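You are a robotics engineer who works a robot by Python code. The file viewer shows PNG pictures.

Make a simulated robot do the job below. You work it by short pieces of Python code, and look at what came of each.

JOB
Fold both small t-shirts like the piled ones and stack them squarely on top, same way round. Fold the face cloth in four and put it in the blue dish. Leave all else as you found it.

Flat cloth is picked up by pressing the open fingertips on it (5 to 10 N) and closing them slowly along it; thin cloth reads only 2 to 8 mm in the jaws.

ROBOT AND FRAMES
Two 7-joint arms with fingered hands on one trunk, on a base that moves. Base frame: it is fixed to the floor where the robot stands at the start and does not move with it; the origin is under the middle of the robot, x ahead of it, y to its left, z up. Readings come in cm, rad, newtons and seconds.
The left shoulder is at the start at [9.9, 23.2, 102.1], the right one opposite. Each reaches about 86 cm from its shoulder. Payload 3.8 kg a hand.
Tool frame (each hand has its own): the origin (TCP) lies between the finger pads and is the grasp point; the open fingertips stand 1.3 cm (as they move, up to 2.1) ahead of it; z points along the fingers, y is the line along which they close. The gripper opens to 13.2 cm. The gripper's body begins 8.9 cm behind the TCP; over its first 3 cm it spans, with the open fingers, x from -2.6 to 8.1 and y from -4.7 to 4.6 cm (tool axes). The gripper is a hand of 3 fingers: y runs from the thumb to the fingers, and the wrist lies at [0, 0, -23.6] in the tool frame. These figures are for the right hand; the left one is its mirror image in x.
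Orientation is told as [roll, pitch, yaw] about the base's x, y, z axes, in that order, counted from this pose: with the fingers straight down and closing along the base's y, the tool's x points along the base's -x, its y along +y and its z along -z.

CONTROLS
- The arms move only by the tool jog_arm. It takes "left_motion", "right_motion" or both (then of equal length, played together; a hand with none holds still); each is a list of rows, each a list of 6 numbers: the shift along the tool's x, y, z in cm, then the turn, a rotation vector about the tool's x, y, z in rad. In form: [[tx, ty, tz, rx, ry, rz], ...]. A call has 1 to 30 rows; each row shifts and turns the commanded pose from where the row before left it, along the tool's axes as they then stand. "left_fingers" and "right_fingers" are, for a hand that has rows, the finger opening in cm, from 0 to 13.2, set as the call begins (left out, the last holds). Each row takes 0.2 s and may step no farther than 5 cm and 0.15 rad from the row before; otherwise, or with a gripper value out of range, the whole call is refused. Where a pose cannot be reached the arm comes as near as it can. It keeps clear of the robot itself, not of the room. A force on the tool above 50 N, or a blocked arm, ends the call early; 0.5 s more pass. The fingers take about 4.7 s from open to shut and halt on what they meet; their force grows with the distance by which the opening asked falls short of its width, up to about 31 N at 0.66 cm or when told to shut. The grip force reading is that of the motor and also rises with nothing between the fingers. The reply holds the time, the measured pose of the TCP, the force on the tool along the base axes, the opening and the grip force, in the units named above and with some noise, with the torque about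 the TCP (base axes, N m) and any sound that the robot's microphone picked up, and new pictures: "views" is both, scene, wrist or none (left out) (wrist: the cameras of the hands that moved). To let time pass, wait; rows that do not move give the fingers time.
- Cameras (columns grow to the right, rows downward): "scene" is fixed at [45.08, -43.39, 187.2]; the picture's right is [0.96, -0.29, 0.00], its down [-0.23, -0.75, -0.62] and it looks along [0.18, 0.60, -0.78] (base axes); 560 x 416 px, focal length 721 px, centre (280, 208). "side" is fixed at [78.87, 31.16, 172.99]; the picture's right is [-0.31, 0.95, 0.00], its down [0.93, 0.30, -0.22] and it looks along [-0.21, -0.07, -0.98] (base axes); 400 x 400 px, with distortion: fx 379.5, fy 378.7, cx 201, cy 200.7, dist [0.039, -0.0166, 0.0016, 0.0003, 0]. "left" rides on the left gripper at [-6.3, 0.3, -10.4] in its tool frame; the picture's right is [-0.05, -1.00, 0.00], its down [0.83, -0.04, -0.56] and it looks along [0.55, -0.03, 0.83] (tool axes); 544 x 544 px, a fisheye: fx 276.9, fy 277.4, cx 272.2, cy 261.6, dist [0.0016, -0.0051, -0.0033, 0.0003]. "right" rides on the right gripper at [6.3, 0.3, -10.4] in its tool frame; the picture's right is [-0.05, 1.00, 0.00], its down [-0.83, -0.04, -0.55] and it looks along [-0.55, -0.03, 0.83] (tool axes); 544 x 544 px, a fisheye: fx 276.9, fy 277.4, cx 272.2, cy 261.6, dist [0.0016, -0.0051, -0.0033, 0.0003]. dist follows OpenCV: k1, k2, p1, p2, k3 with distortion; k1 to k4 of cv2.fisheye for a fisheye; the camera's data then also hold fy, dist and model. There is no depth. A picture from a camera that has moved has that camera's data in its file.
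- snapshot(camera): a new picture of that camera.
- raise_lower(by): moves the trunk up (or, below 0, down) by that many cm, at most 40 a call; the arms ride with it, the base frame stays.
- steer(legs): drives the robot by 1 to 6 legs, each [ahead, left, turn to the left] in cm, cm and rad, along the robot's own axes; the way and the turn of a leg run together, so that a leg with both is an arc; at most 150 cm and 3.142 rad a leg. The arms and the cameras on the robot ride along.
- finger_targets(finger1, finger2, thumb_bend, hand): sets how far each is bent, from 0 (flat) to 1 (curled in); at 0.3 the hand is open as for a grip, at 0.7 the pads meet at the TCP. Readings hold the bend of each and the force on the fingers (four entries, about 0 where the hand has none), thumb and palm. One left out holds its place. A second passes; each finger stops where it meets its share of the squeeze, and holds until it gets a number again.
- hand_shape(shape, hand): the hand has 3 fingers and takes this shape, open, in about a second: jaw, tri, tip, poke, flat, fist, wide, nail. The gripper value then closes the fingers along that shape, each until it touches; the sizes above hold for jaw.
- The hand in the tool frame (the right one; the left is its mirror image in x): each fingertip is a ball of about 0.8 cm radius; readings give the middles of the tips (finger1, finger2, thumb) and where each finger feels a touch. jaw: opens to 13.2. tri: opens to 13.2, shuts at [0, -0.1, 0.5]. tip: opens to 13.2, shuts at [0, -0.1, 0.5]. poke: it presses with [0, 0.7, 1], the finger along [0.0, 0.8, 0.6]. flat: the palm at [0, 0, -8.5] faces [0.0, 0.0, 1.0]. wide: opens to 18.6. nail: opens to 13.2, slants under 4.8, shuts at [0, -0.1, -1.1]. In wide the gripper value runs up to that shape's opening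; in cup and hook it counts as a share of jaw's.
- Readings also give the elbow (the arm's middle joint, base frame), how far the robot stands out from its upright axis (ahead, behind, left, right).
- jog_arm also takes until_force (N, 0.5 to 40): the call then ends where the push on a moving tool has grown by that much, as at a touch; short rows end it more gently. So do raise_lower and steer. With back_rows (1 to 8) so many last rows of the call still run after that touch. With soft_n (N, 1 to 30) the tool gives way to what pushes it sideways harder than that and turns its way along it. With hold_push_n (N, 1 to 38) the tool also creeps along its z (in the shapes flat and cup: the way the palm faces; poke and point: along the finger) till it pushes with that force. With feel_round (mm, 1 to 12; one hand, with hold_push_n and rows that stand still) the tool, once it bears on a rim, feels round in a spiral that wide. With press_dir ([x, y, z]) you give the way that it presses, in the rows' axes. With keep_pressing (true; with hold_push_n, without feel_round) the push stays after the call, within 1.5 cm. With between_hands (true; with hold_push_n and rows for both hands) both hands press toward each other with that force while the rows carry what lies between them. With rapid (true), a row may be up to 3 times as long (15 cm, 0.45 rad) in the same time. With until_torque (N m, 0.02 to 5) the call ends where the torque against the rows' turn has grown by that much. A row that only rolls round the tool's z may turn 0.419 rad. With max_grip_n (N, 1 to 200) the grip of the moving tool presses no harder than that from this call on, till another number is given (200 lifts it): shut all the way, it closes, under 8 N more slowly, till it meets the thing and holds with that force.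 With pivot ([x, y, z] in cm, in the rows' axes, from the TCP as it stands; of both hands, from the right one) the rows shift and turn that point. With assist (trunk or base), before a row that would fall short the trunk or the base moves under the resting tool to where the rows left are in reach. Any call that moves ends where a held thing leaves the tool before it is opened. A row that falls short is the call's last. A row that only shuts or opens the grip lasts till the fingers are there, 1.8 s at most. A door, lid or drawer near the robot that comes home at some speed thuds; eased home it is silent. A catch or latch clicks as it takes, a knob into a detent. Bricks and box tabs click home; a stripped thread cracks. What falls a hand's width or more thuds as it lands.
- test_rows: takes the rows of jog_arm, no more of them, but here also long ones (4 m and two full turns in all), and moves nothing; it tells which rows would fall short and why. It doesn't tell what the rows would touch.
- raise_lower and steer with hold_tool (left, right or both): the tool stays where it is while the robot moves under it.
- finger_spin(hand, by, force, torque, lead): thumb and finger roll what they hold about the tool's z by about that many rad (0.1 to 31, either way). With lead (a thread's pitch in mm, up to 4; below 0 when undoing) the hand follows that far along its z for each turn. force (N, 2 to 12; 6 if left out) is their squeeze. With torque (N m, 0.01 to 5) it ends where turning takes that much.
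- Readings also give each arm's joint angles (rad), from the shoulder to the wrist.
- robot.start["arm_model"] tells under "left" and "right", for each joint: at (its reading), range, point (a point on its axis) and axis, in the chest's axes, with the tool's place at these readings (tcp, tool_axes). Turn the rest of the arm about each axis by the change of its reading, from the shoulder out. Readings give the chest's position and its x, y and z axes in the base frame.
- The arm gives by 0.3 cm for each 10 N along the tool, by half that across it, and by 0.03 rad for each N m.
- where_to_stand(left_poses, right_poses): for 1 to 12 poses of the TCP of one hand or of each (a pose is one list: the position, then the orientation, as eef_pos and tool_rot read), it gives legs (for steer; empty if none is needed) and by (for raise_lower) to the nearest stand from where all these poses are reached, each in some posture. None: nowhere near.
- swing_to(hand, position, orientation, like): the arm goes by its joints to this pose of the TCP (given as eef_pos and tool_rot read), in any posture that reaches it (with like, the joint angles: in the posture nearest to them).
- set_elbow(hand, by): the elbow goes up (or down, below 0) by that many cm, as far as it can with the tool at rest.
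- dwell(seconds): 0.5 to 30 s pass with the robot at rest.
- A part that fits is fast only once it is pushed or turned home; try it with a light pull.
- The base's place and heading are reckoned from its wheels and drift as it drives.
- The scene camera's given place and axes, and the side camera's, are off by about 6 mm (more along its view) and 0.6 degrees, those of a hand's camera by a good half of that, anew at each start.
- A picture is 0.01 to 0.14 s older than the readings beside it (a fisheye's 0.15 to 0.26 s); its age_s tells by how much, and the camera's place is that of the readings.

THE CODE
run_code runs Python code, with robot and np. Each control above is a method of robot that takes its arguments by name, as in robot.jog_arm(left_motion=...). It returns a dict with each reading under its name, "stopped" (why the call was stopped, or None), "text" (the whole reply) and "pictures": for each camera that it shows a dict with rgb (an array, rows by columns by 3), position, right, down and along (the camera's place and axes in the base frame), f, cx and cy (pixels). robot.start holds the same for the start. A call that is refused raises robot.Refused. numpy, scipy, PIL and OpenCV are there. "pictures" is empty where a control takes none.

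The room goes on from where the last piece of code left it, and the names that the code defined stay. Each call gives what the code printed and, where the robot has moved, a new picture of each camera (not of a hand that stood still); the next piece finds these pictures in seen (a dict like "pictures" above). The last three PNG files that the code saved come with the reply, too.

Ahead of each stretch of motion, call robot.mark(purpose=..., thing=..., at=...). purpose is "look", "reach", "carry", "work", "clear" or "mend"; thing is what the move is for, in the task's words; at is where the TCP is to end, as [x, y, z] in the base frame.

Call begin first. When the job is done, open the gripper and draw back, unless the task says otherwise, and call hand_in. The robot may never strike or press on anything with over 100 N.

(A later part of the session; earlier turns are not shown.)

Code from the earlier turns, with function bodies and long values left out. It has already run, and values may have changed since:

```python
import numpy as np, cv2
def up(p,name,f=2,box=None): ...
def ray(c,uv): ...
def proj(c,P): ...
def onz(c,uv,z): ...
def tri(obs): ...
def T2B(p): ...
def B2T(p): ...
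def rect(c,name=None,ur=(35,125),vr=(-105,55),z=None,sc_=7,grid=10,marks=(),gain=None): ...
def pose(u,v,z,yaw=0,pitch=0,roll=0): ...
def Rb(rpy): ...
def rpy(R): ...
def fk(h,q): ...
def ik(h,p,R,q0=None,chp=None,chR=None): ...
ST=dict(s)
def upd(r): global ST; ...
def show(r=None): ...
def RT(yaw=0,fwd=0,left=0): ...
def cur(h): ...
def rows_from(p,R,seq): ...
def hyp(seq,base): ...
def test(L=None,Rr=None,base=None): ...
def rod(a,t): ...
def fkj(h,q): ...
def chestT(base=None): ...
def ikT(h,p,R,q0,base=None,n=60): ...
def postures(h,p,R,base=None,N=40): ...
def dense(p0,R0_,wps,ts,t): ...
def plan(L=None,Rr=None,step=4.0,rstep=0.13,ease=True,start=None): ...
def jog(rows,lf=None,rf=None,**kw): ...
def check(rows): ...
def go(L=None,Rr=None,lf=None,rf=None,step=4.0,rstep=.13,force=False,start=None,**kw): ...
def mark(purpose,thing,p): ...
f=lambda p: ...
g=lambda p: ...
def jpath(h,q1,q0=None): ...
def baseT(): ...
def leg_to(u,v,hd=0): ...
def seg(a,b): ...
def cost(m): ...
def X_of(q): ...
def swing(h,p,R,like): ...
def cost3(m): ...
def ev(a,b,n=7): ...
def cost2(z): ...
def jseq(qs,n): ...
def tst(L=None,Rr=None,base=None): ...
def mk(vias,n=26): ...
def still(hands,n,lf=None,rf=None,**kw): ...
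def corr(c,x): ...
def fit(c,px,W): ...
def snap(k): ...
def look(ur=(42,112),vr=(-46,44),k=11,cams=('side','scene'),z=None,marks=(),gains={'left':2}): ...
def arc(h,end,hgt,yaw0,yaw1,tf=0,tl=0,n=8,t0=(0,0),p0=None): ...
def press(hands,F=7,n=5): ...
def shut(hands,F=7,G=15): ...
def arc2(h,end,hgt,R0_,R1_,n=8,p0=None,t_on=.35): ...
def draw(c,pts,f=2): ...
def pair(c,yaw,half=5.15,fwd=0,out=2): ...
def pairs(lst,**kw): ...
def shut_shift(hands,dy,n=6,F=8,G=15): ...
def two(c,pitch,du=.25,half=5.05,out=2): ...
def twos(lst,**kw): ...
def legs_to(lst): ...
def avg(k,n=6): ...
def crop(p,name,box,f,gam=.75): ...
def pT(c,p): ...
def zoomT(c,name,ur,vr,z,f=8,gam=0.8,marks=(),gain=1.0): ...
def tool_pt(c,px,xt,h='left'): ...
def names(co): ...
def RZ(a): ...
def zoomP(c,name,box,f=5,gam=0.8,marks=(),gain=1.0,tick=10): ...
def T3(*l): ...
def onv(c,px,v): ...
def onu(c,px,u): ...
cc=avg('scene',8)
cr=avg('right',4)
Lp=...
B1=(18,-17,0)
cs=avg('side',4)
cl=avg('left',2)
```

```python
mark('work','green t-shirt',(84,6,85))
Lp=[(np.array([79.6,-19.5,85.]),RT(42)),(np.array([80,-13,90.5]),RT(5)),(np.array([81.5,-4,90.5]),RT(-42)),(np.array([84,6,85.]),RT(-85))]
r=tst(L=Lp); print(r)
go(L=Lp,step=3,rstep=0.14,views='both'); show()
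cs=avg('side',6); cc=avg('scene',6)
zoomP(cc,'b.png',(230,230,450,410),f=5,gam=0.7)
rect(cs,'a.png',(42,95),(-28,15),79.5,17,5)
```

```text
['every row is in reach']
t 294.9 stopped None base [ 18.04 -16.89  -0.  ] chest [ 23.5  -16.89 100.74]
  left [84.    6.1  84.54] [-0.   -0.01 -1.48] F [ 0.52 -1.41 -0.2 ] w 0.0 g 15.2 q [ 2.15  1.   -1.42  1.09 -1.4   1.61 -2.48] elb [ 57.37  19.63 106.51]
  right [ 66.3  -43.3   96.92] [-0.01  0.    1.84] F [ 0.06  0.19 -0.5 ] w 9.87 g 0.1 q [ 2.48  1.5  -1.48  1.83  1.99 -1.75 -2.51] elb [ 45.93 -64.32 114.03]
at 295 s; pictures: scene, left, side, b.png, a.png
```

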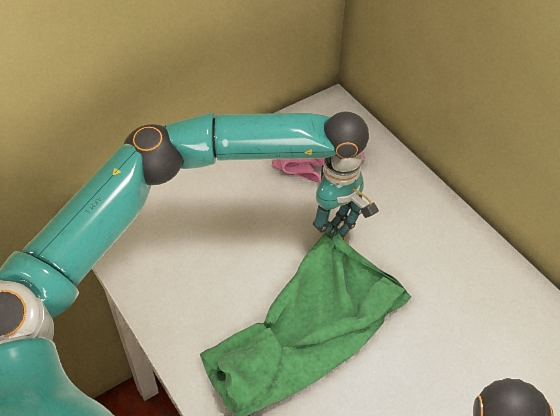

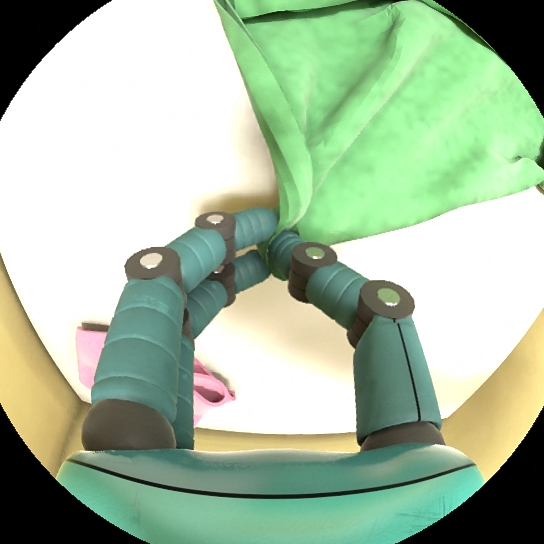

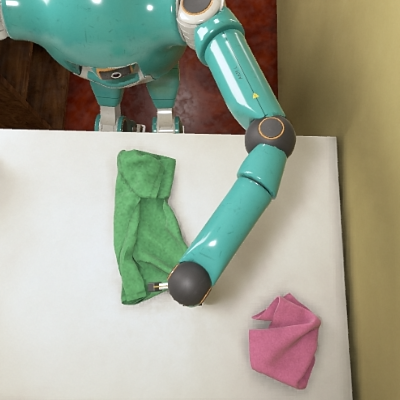

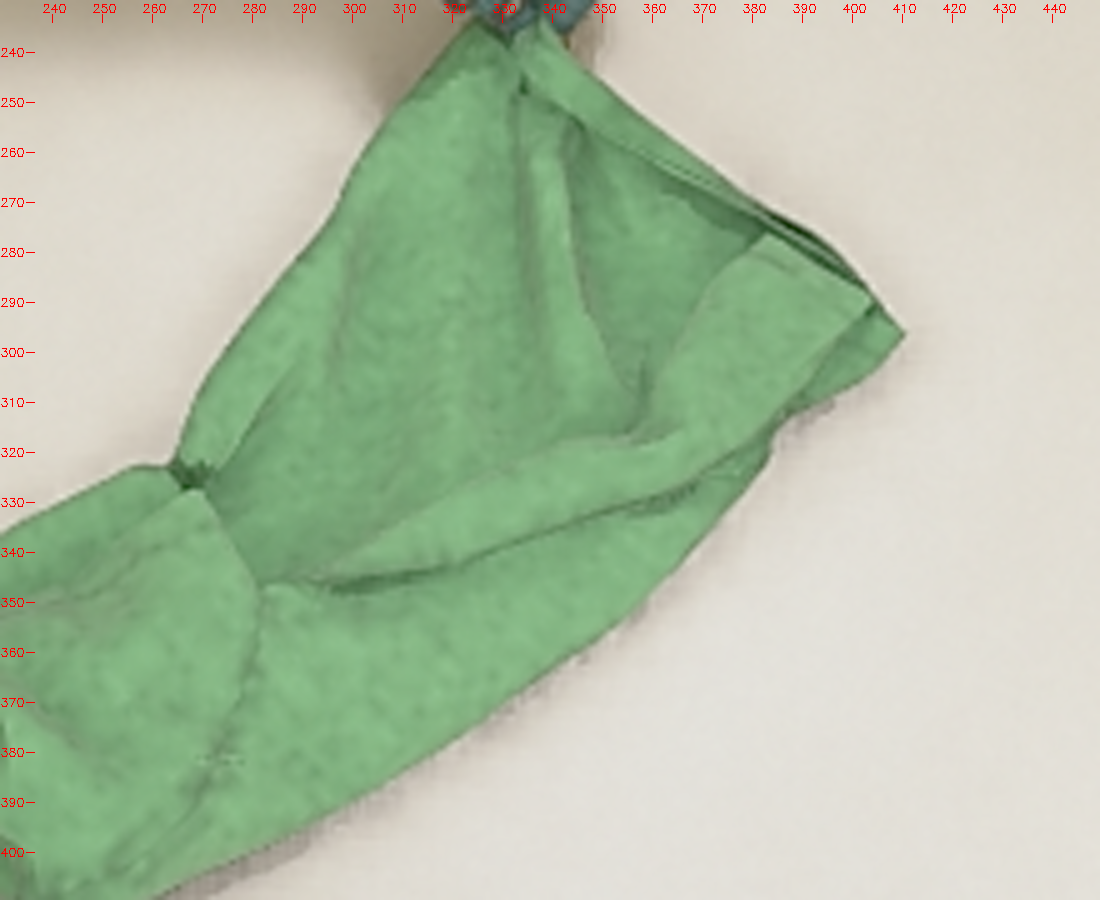

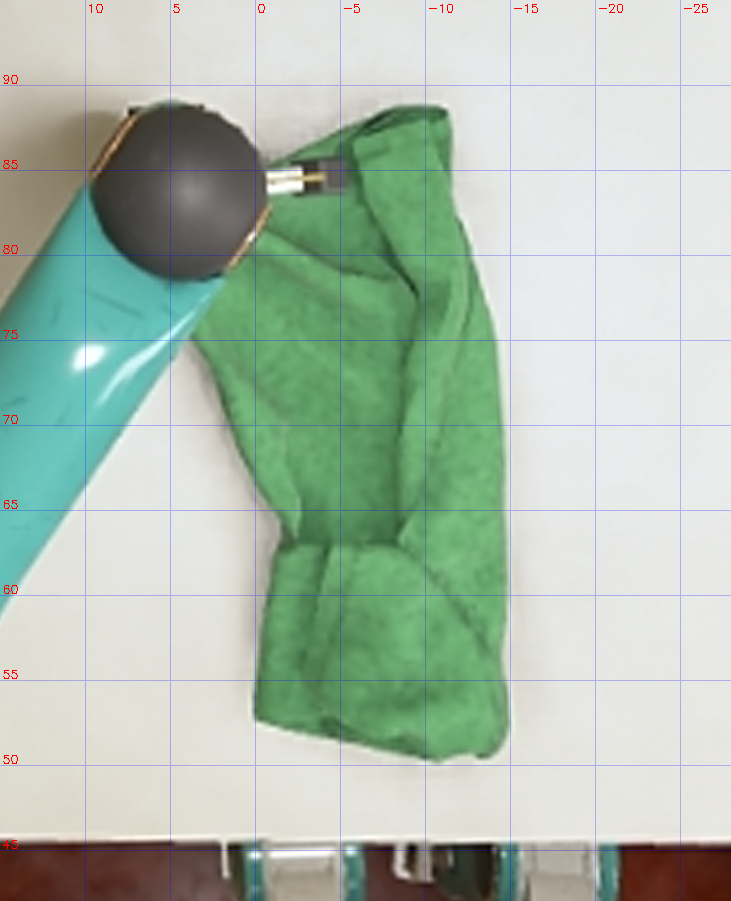

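```python
print(T3((cs,(123,302)),(cc,(404,290))))
zoomP(cs,'c.png',(105,235,175,315),f=10,gam=0.7)
B2=(25,-12,0)
Rp=[(np.array([76,-34,95.]),RT(100)),(np.array([87.3,-9.2,87.]),RT(90)),(np.array([87.3,-9.2,80.5]),RT(90)),(np.array([86,-22,80.]),RT(90))]
qr=np.array(ST['right_joint angles'])
for pp,RR in Rp:
    o=ikT('right',pp,RR,qr,base=B2); qr=o[0]; print(np.round(o[0],2),round(float(o[1]),3))
o=ikT('left',*cur('left'),np.array(ST['left_joint angles']),base=B2); print(o)
```

```text
(array([ 87.9, -10.5,  80.5]), [[1.3, -1.5], [2.5, -0.0]])
[ 2.46  1.35 -1.51  1.76  1.97 -1.69 -2.37] 0.005
[ 2.38  0.46 -1.57  0.85  1.91 -1.58 -2.26] 0.011
[ 2.29  0.46 -1.6   0.91  1.87 -1.47 -2.23] 0.016
[ 2.25  0.85 -1.63  1.32  1.84 -1.41 -2.22] 0.01
(array([ 2.16,  1.1 , -1.4 ,  1.49, -1.38,  1.58, -2.18]), np.float64(0.0012352695062044716), array([[ 32.15,   5.39,  99.67],
       [ 35.2 ,  11.35, 101.34],
       [ 42.96,  16.84, 103.13],
       [ 62.78,  27.23, 107.29],
       [ 71.1 ,  21.78, 107.94],
       [ 84.05,   6.22, 108.17],
       [ 84.03,   6.2 , 102.68]]))
at 295 s; pictures: c.png
```

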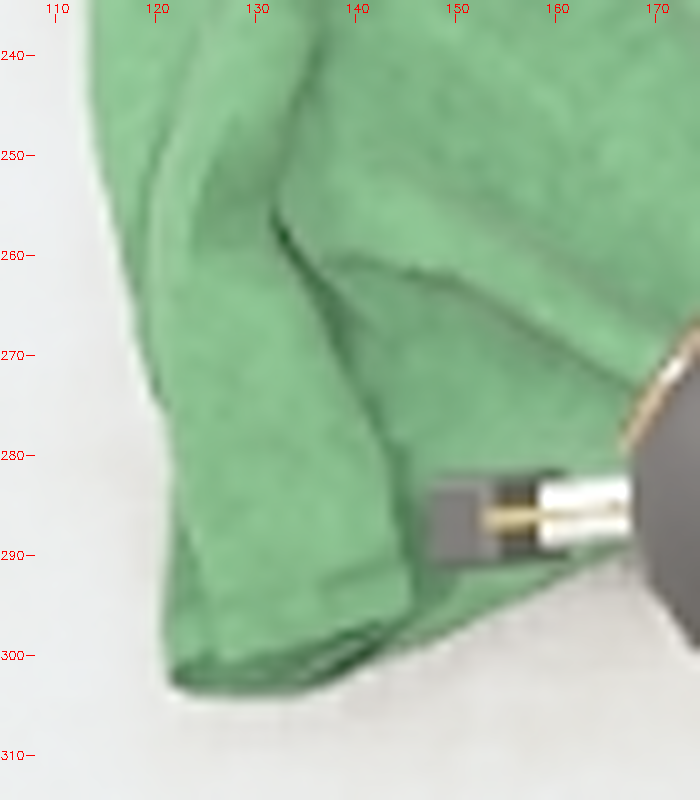

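```python
mark('reach','green t-shirt',(87.3,-9.2,81))
upd(robot.steer(legs=legs_to([B2]),hold_tool='left')); show()
go(Rr=[(np.array([81,-24,93.]),RT(97)),(np.array([87.3,-9.8,86.5]),RT(90))],rf=4.5,views='wrist'); show()
cr=avg('right',4); cs=avg('side',4)
rect(cr,'a.png',(72,95),(-22,3),80.3,30,5)
```

```text
t 297.7 stopped None base [ 24.93 -12.25  -0.  ] chest [ 30.39 -12.26 100.66]
  left [83.99  5.81 84.53] [-0.   -0.01 -1.48] F [ 0.34 -0.94 -0.6 ] w 0.0 g 14.5 q [ 2.18  1.1  -1.42  1.49 -1.37  1.57 -2.17] elb [ 62.69  26.88 107.61]
  right [ 73.17 -38.65  96.91] [-0.01  0.    1.84] F [ 0.22  0.04 -0.5 ] w 9.87 g 0.1 q [ 2.48  1.5  -1.48  1.83  2.   -1.75 -2.51] elb [ 52.75 -59.7  113.9 ]
t 300.2 stopped None base [ 24.92 -12.25  -0.  ] chest [ 30.38 -12.25 100.64]
  left [83.97  5.79 84.56] [ 0.   -0.   -1.48] F [ 0.13 -1.29 -0.3 ] w 0.0 g 15.2 q [ 2.18  1.1  -1.42  1.49 -1.37  1.57 -2.17] elb [ 62.69  26.88 107.61]
  right [87.27 -9.8  86.49] [0.01 0.   1.57] F [-0.16  0.15 -0.3 ] w 4.54 g 0.0 q [ 2.37  0.46 -1.56  0.85  1.9  -1.58 -2.27] elb [ 66.22 -30.86 108.89]
at 301 s; pictures: scene, right, side, a.png
```

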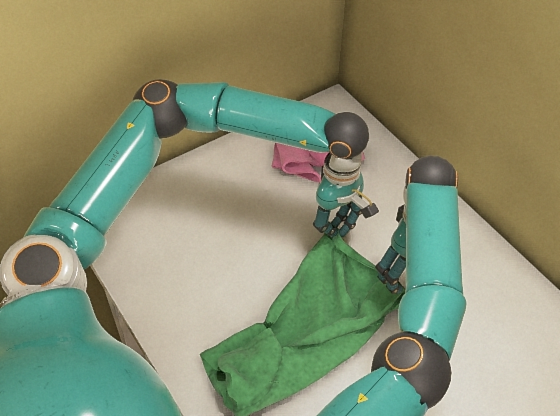

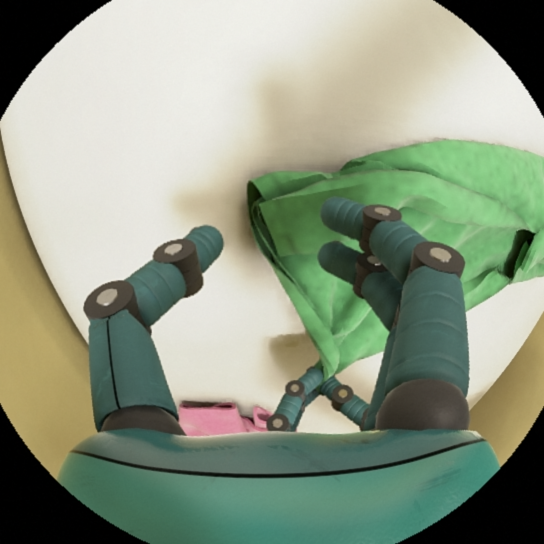

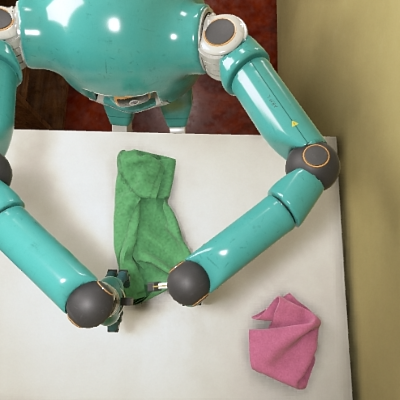

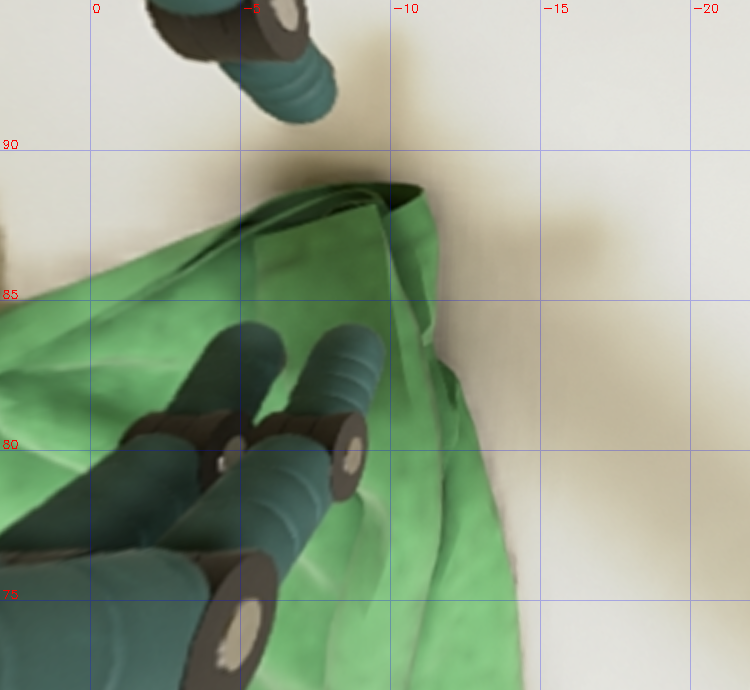

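```python
mark('work','green t-shirt',(86.3,-21,80))
go(Rr=[(np.array([87.4,-8.3,83.]),RT(90)),(np.array([87.4,-8.3,81.0]),RT(90))],step=2.0)
press(['right'],2.5,3); show()
p,R=cur('right')
go(Rr=[(np.array([86.3,-21,p[2]-0.3]),RT(90))],step=1.1,hold_push_n=2.5,views='both'); show()
cr=avg('right',4); cs=avg('side',4)
rect(cr,'a.png',(68,95),(-32,3),79,24,5)
```

```text
t 305.8 stopped None base [ 24.91 -12.25  -0.  ] chest [ 30.37 -12.25 100.64]
  left [83.97  5.8  84.56] [ 0.   -0.01 -1.48] F [-0.1  -1.02 -0.3 ] w 0.0 g 14.8 q [ 2.18  1.1  -1.42  1.49 -1.37  1.57 -2.17] elb [ 62.69  26.88 107.61]
  right [87.41 -8.25 80.34] [-0.01 -0.    1.56] F [0.21 0.35 2.  ] w 4.43 g 0.0 q [ 2.28  0.41 -1.57  0.85  1.83 -1.49 -2.23] elb [ 66.77 -29.99 105.49]
t 308.9 stopped None base [ 24.91 -12.25  -0.  ] chest [ 30.37 -12.25 100.64]
  left [83.97  5.77 84.54] [ 0.   -0.01 -1.48] F [ 0.08 -2.84 -0.8 ] w 0.0 g 14.5 q [ 2.18  1.1  -1.42  1.49 -1.37  1.57 -2.17] elb [ 62.69  26.89 107.5 ]
  right [ 86.33 -20.96  80.01] [-0.    0.    1.57] F [-0.04  2.31  2.8 ] w 4.48 g 0.0 q [ 2.2   0.81 -1.53  1.28  1.77 -1.47 -2.21] elb [ 66.2  -43.08 106.1 ]
at 309 s; pictures: scene, right, side, a.png
```

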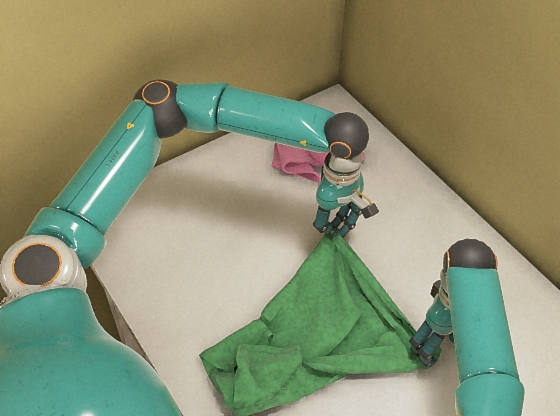

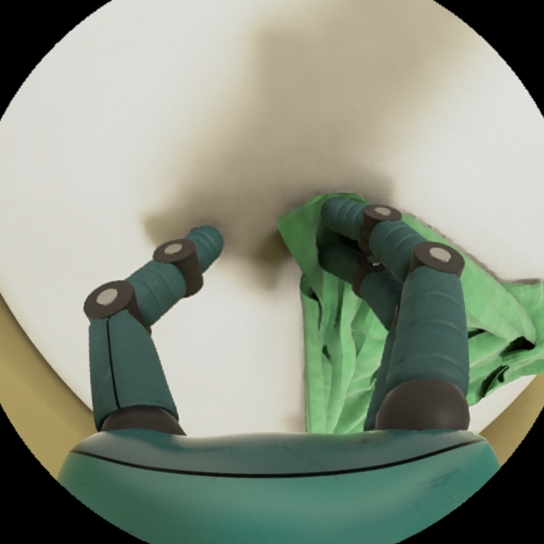

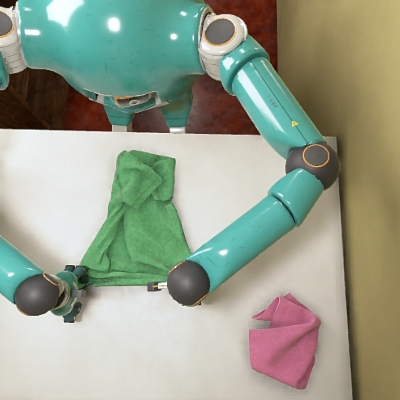

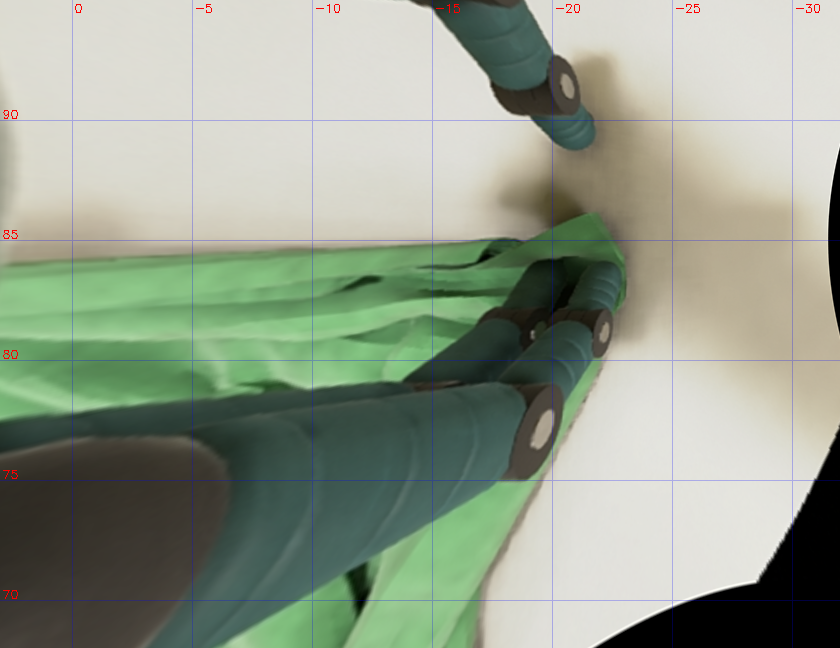

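```python
zoomP(cr,'b.png',(180,150,460,440),f=3,gam=0.8,tick=20)
mark('reach','green t-shirt',(86.3,-21,80))
shut(['right'],6,15); show()
cr=avg('right',2); zoomP(cr,'a.png',(150,120,430,440),f=3,gam=0.8,tick=20)
```

```text
right tips [[1.27, 0.67, 0.58], [-1.19, 0.59, 0.52], [0.12, -0.84, 0.51]] 0.0 14.7
t 311.8 stopped None base [ 24.88 -12.25  -0.  ] chest [ 30.34 -12.25 100.64]
  left [83.93  5.82 84.62] [ 0.   -0.01 -1.48] F [ 0.42 -1.38 -0.2 ] w 0.0 g 15.3 q [ 2.18  1.1  -1.42  1.49 -1.37  1.57 -2.17] elb [ 62.7   26.89 107.6 ]
  right [ 86.33 -21.05  79.93] [-0.    0.    1.57] F [-1.36 -0.01  5.8 ] w 0.0 g 14.7 q [ 2.2   0.81 -1.53  1.28  1.77 -1.47 -2.21] elb [ 66.3  -43.11 106.  ]
at 312 s; pictures: scene, right, side, b.png, a.png
```

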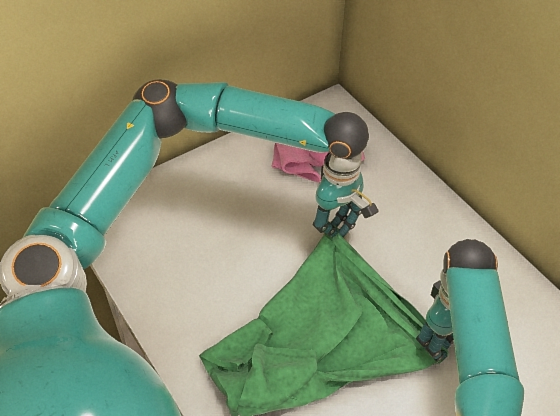

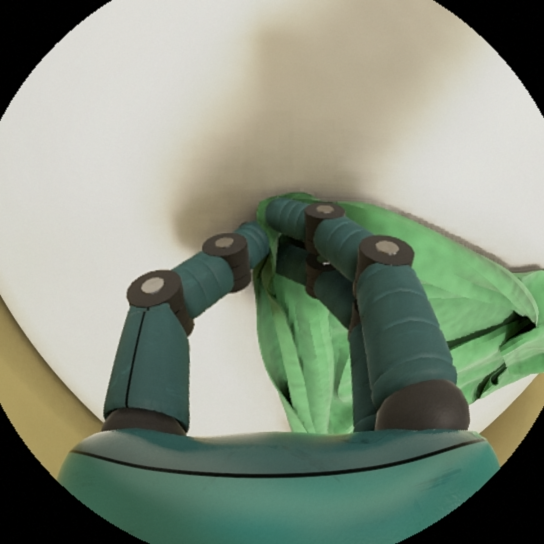

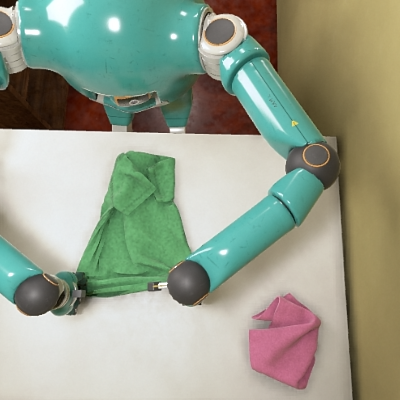

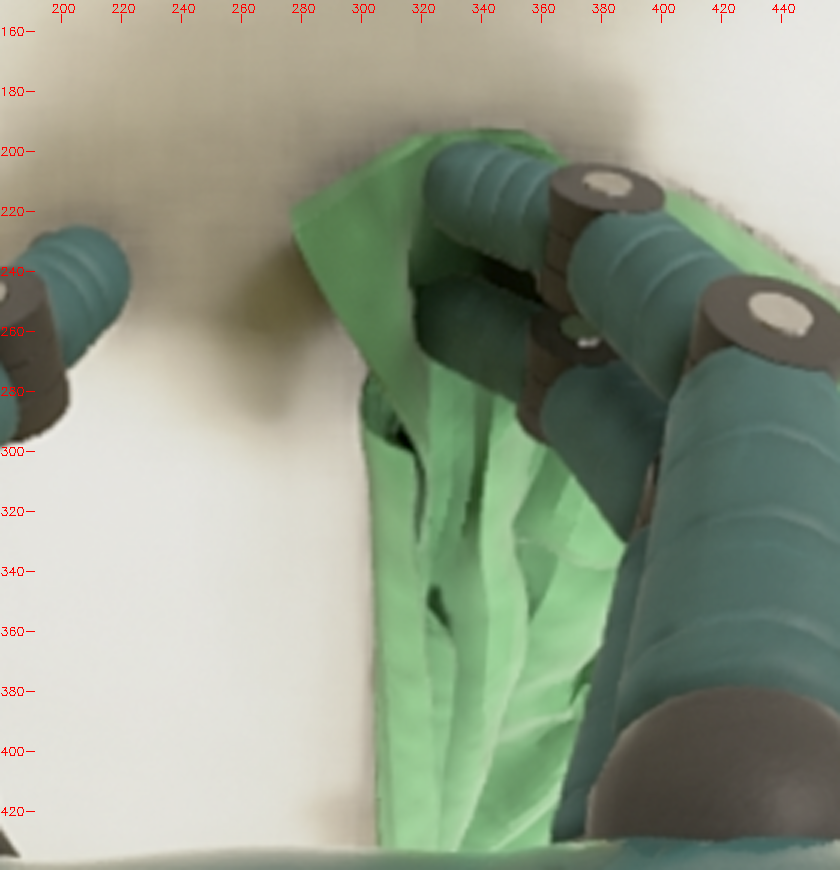

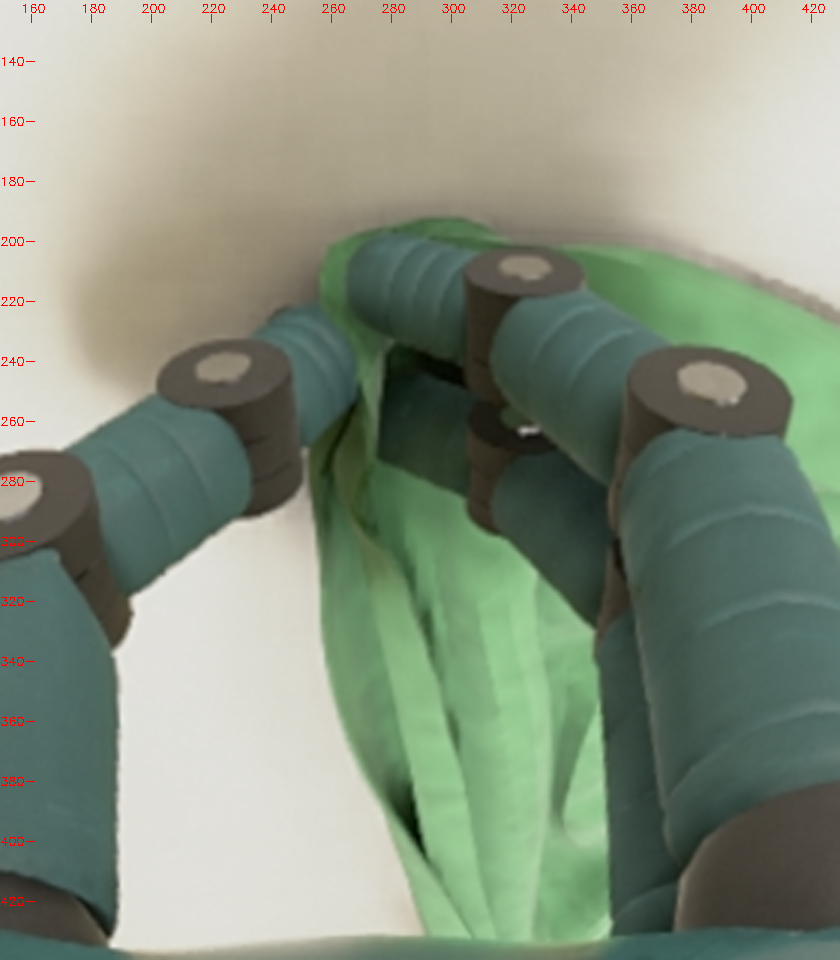

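```python
def hems(lst,half=13.4,vc=-12):
    L_=[];R_=[]
    for e in lst:
        u,z,fw=e[:3]; v=e[3] if len(e)>3 else vc; hf=e[4] if len(e)>4 else half
        L_.append((np.array([u,v+hf,z],float),RT(-90,fw,0))); R_.append((np.array([u,v-hf,z],float),RT(90,fw,0)))
    return L_,R_
Lp,Rp=hems([(84,91,5,-8),(79,108,25,-10),(75,123,48,-11.5),(74,131,58,-12)])
r=tst(L=Lp,Rr=Rp); print(r)
if all('every row' in x for x in r):
    mark('work','green t-shirt',(74,-12,131))
    go(L=Lp,Rr=Rp,views='both'); show()
```

```text
['every row is in reach']
t 315.6 stopped None base [ 24.91 -12.26  -0.  ] chest [ 30.37 -12.26 100.67]
  left [ 74.05   1.29 130.94] [ 1.01  0.   -1.57] F [ 0.59 -0.8  -2.1 ] w 0.0 g 15.0 q [ 2.96  1.14 -1.16  1.66 -1.67  1.85 -2.06] elb [ 52.36  25.19 125.5 ]
  right [ 74.14 -25.55 130.75] [-1.01  0.    1.57] F [-0.02  0.63 -1.1 ] w 0.0 g 14.9 q [ 2.94  1.13 -1.12  1.66  1.45 -1.87 -2.06] elb [ 52.94 -49.33 125.2 ]
at 316 s; pictures: scene, right, left, side
```

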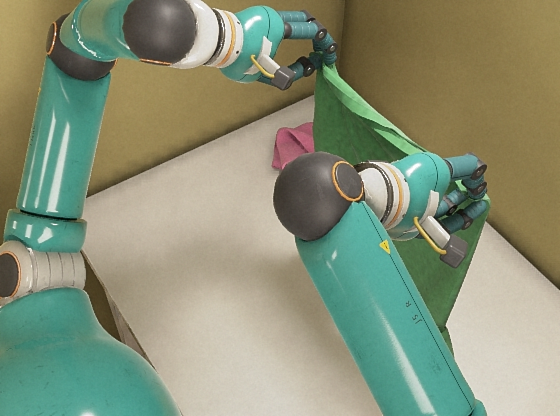

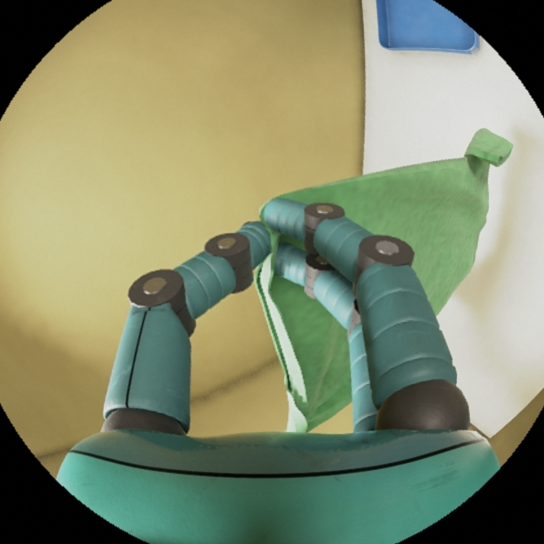

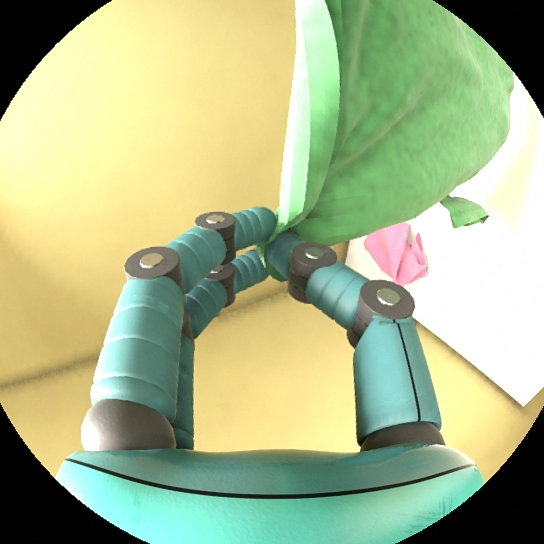

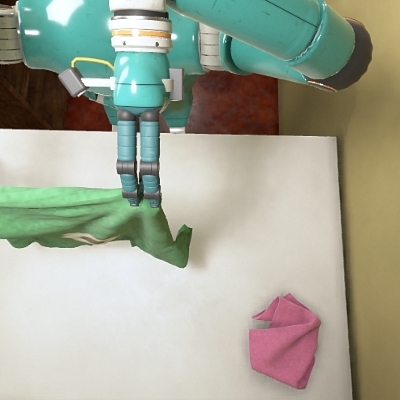

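```python
mark('work','green t-shirt',(52,-12,131))
upd(robot.steer(legs=legs_to([(3,-12,0)]))); show()
cs=snap('side'); cc=snap('scene'); cr=snap('right'); cl=snap('left')
Lp,Rp=hems([(50,121,50),(56,114,42),(63,105,35),(70,97,30)])
print(tst(L=Lp,Rr=Rp))
```

```text
t 318.1 stopped None base [  3.2 -12.1  -0. ] chest [  8.66 -12.11 100.68]
  left [ 52.35   1.46 130.91] [ 1.01  0.   -1.57] F [ 0.23 -0.28 -1.8 ] w 0.0 g 15.2 q [ 2.96  1.14 -1.16  1.66 -1.67  1.85 -2.06] elb [ 30.6   25.35 125.52]
  right [ 52.46 -25.37 130.69] [-1.01  0.    1.57] F [-0.09  0.76 -1.  ] w 0.0 g 14.8 q [ 2.94  1.13 -1.12  1.66  1.45 -1.87 -2.06] elb [ 31.14 -49.23 125.2 ]
['every row is in reach']
at 319 s; pictures: scene, right, left, side
```

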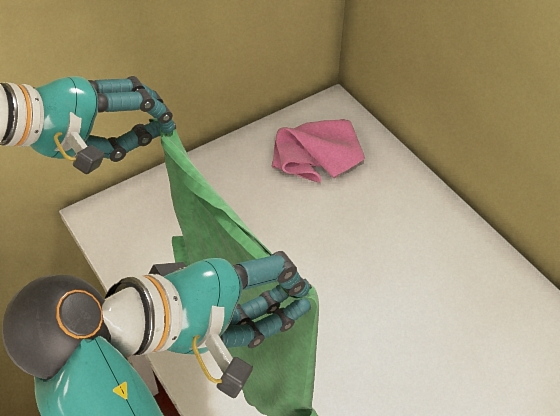

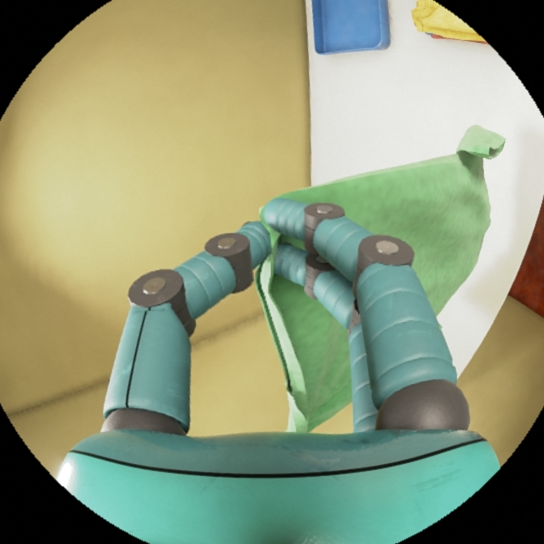

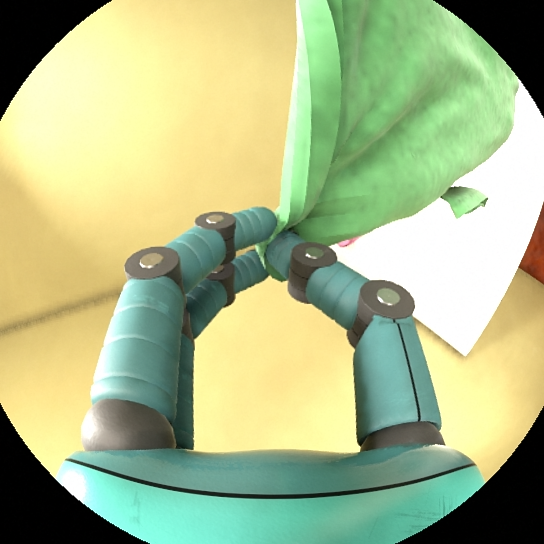

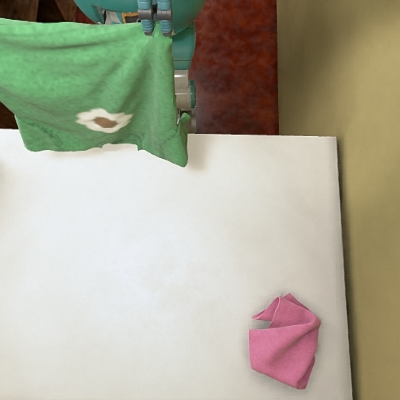

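```python
Lp,Rp=hems([(43,128,50),(41.5,115,38),(46,112,36),(56,107,33),(66,101,30),(72,97,28)])
r=tst(L=Lp,Rr=Rp); print(r)
if all('every row' in x for x in r):
    mark('work','green t-shirt',(88,-12,81))
    go(L=Lp,Rr=Rp,step=3.2,views='both'); show()
```

```text
['left hand would fall short: row 1 (row 1: joint 1, 6 at its end (1 is at the shoulder); short by 3.6 cm and 0.052 rad; another posture of the arm reaches the last pose; with assist the robot', 'right hand would fall short: row 1 (row 1: joint 1, 6 at its end (1 is at the shoulder); short by 3.5 cm and 0.052 rad; another posture of the arm reaches the last pose; with assist the robo']
at 322 s; pictures: scene, side
```

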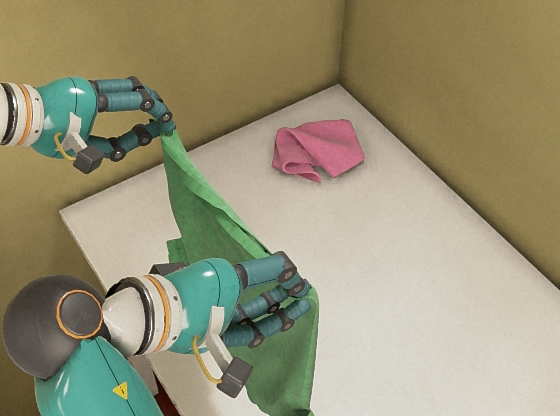

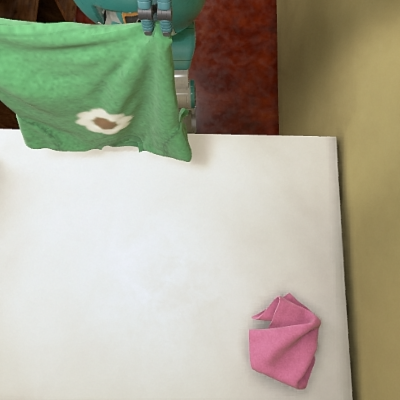

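```python
upd(robot.steer(legs=legs_to([(-7,-12,0)])))
Lp,Rp=hems([(42,120,48),(42.5,108,35)])
go(L=Lp,Rr=Rp,step=4); show()
upd(robot.steer(legs=legs_to([(22,-12,0)]))); show()
cs=avg('side',3); rect(cs,'a.png',(38,95),(-42,20),79,12,5)
```

```text
t 326.4 stopped None base [ -7.17 -12.05  -0.  ] chest [ -1.71 -12.06 100.61]
  left [ 42.47   1.43 107.95] [ 0.61  0.   -1.57] F [ 0.08 -1.48 -1.3 ] w 0.0 g 15.0 q [ 2.63  1.26 -1.23  2.04 -1.48  1.72 -1.79] elb [ 23.89  29.47 118.29]
  right [ 42.6  -25.37 107.93] [-0.61 -0.    1.57] F [-0.14  0.57 -1.  ] w 0.0 g 14.5 q [ 2.58  1.25 -1.17  2.03  1.65 -1.74 -1.78] elb [ 24.61 -53.32 117.61]
t 329.0 stopped None base [ 21.66 -12.26  -0.  ] chest [ 27.12 -12.27 100.6 ]
  left [ 71.38   1.21 108.  ] [ 0.61  0.   -1.57] F [-0.03 -1.14 -1.3 ] w 0.0 g 15.2 q [ 2.63  1.26 -1.23  2.04 -1.48  1.72 -1.79] elb [ 52.86  29.22 118.3 ]
  right [ 71.46 -25.57 108.  ] [-0.61 -0.    1.57] F [-0.31  0.72 -0.8 ] w 0.0 g 15.5 q [ 2.58  1.25 -1.17  2.03  1.65 -1.75 -1.78] elb [ 53.54 -53.57 117.6 ]
at 329 s; pictures: scene, right, left, side, a.png
```

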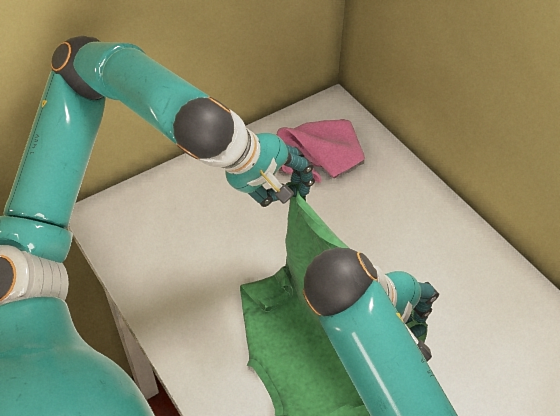

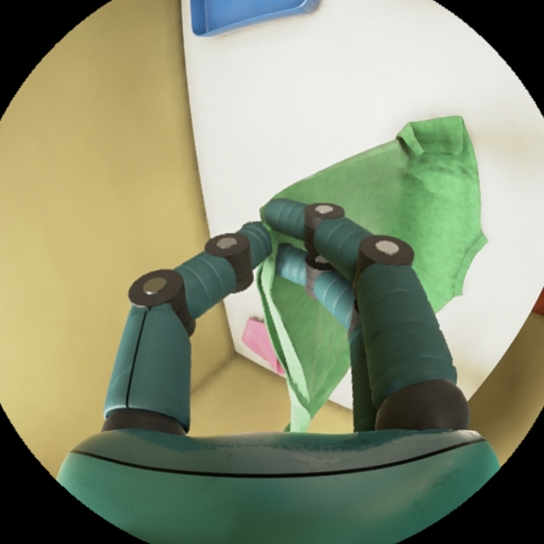

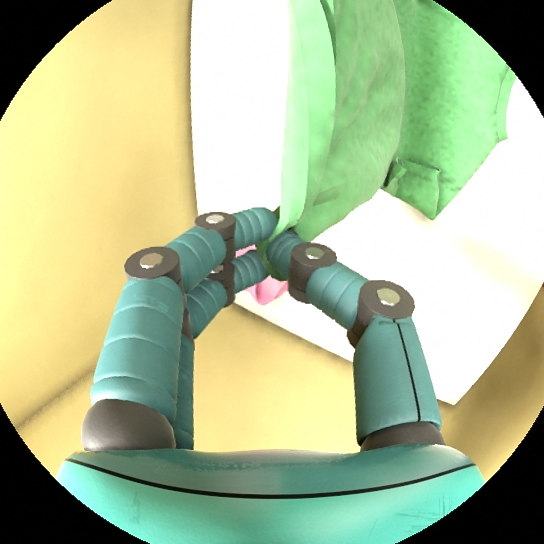

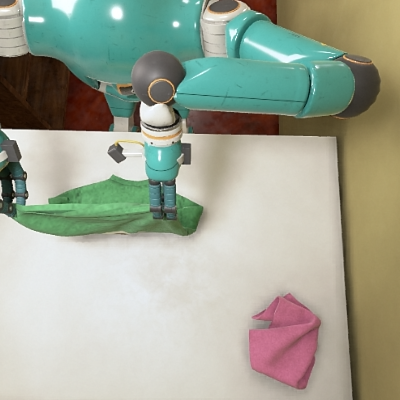

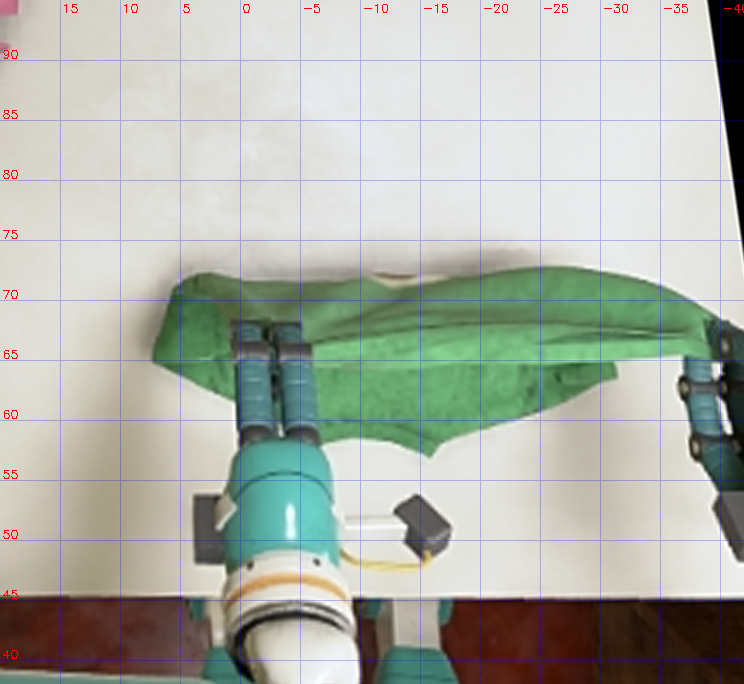

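```python
mark('work','green t-shirt',(99,-12,81))
Lp,Rp=hems([(76,103,30),(84,94.5,20)],vc=-12.2)
go(L=Lp,Rr=Rp,step=3)
upd(robot.steer(legs=legs_to([(29.5,-12.2,0)]),hold_tool='both')); show()
Lp,Rp=hems([(92,86.5,12),(98.5,81.2,9)],vc=-12.2)
r=tst(L=Lp,Rr=Rp); print(r)
if all('every row' in x for x in r):
    go(L=Lp,Rr=Rp,step=2.5,views='both'); show()
cs=avg('side',3); rect(cs,'a.png',(50,108),(-40,18),79,13,5)
```

```text
t 334.2 stopped None base [ 29.57 -12.23  -0.  ] chest [ 35.03 -12.23 100.69]
  left [84.13  1.09 94.48] [ 0.35  0.   -1.57] F [-0.03 -1.14 -1.  ] w 0.0 g 15.7 q [ 2.36  1.19 -1.33  1.92 -1.52  1.57 -1.88] elb [ 64.73  28.46 112.6 ]
  right [ 84.11 -25.66  94.44] [-0.35  0.    1.57] F [-0.01  0.32 -0.5 ] w 0.0 g 15.2 q [ 2.31  1.19 -1.26  1.92  1.6  -1.6  -1.89] elb [ 65.09 -52.99 111.59]
['every row is in reach']
t 336.7 stopped None base [ 29.55 -12.22  -0.  ] chest [ 35.01 -12.23 100.7 ]
  left [98.42  1.17 81.1 ] [ 0.16 -0.   -1.57] F [-0.05 -1.55 -0.8 ] w 0.0 g 15.0 q [ 2.13  0.82 -1.41  1.11 -1.55  1.44 -2.38] elb [ 70.98  19.38 104.48]
  right [ 98.43 -25.6   81.23] [-0.16 -0.    1.57] F [-0.52  0.36 -0.6 ] w 0.0 g 15.6 q [ 2.11  0.82 -1.36  1.1   1.56 -1.46 -2.39] elb [ 71.01 -43.79 103.99]
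at 337 s; pictures: scene, right, left, side, a.png
```

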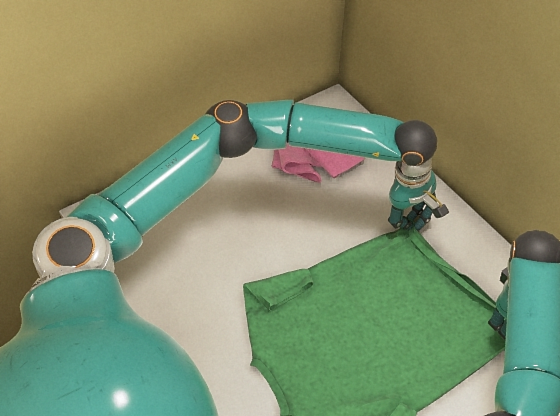

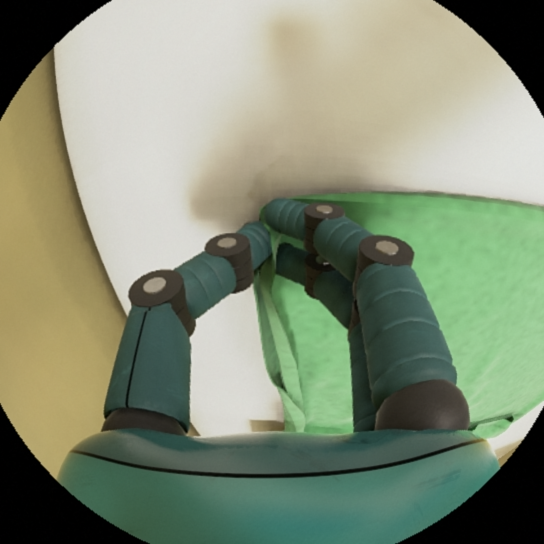

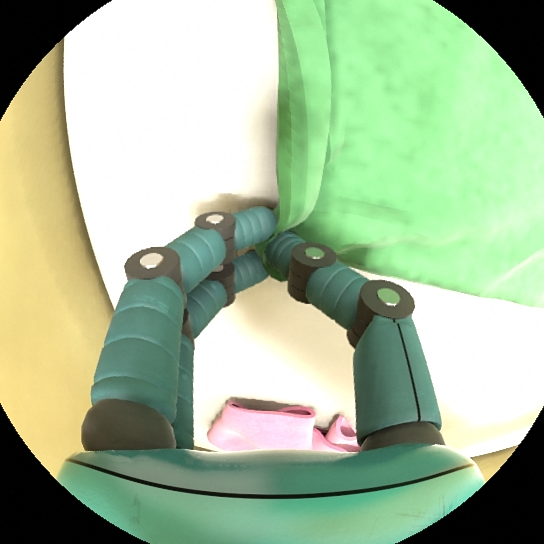

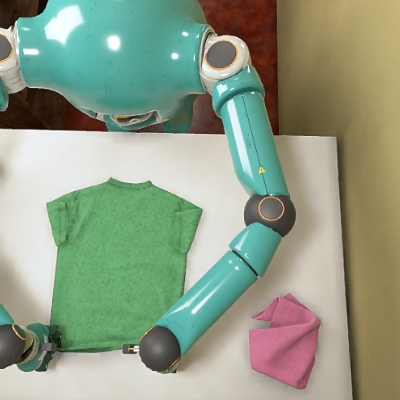

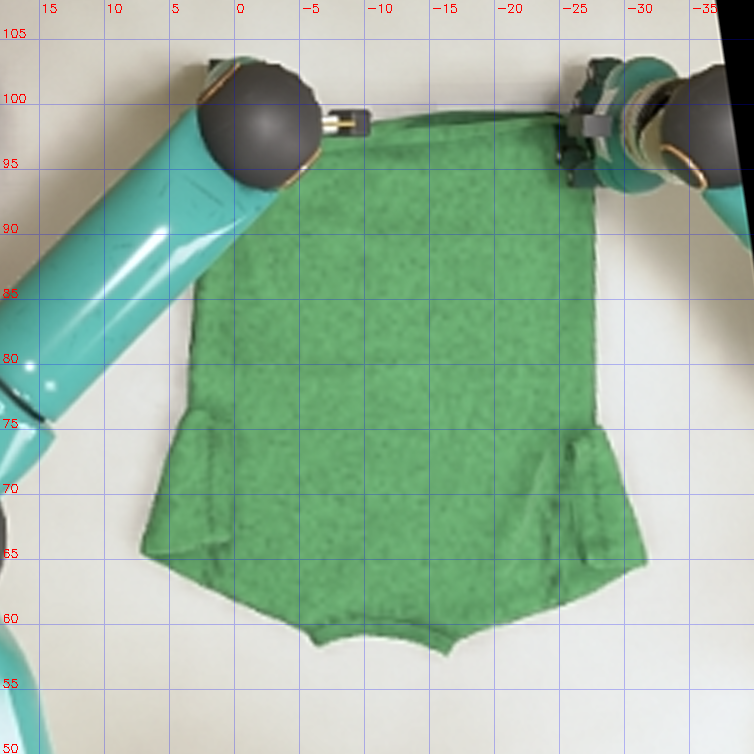

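```python
mark('clear','green t-shirt',(72,-12,90))
still(['left','right'],1,lf=3.0,rf=3.0)
Lp,Rp=hems([(102.5,81.0,14),(103,85,16)],vc=-12.2)
Lp+=[(np.array([90,2,91.]),RT(-50,5)),(np.array([73,0,88.]),RT(0))]
Rp+=[(np.array([90,-26,91.]),RT(50,5)),(np.array([72,-24,88.]),RT(0))]
r=tst(L=Lp,Rr=Rp); print(r)
if all('every row' in x for x in r):
    go(L=Lp,Rr=Rp,step=3.5,views='both'); show()
cs=avg('side',4); cl=avg('left',3); cr=avg('right',3); cc=avg('scene',4)
rect(cs,'a.png',(50,108),(-40,18),79,13,5)
```

```text
['every row is in reach']
t 341.8 stopped None base [ 29.57 -12.23  -0.  ] chest [ 35.03 -12.23 100.65]
  left [73.02  0.09 87.94] [-0.   -0.01 -0.  ] F [ 0.26 -1.23 -0.6 ] w 3.01 g 0.0 q [ 2.33  1.21 -1.41  2.09 -1.24  1.53 -0.18] elb [ 64.76  28.96 111.7 ]
  right [ 72.04 -23.94  88.01] [-0.  0. -0.] F [ 0.09  0.29 -0.4 ] w 3.07 g 0.0 q [ 2.26  1.18 -1.31  2.11  1.89 -1.59 -0.13] elb [ 65.51 -52.99 110.19]
at 342 s; pictures: scene, right, left, side, a.png
```

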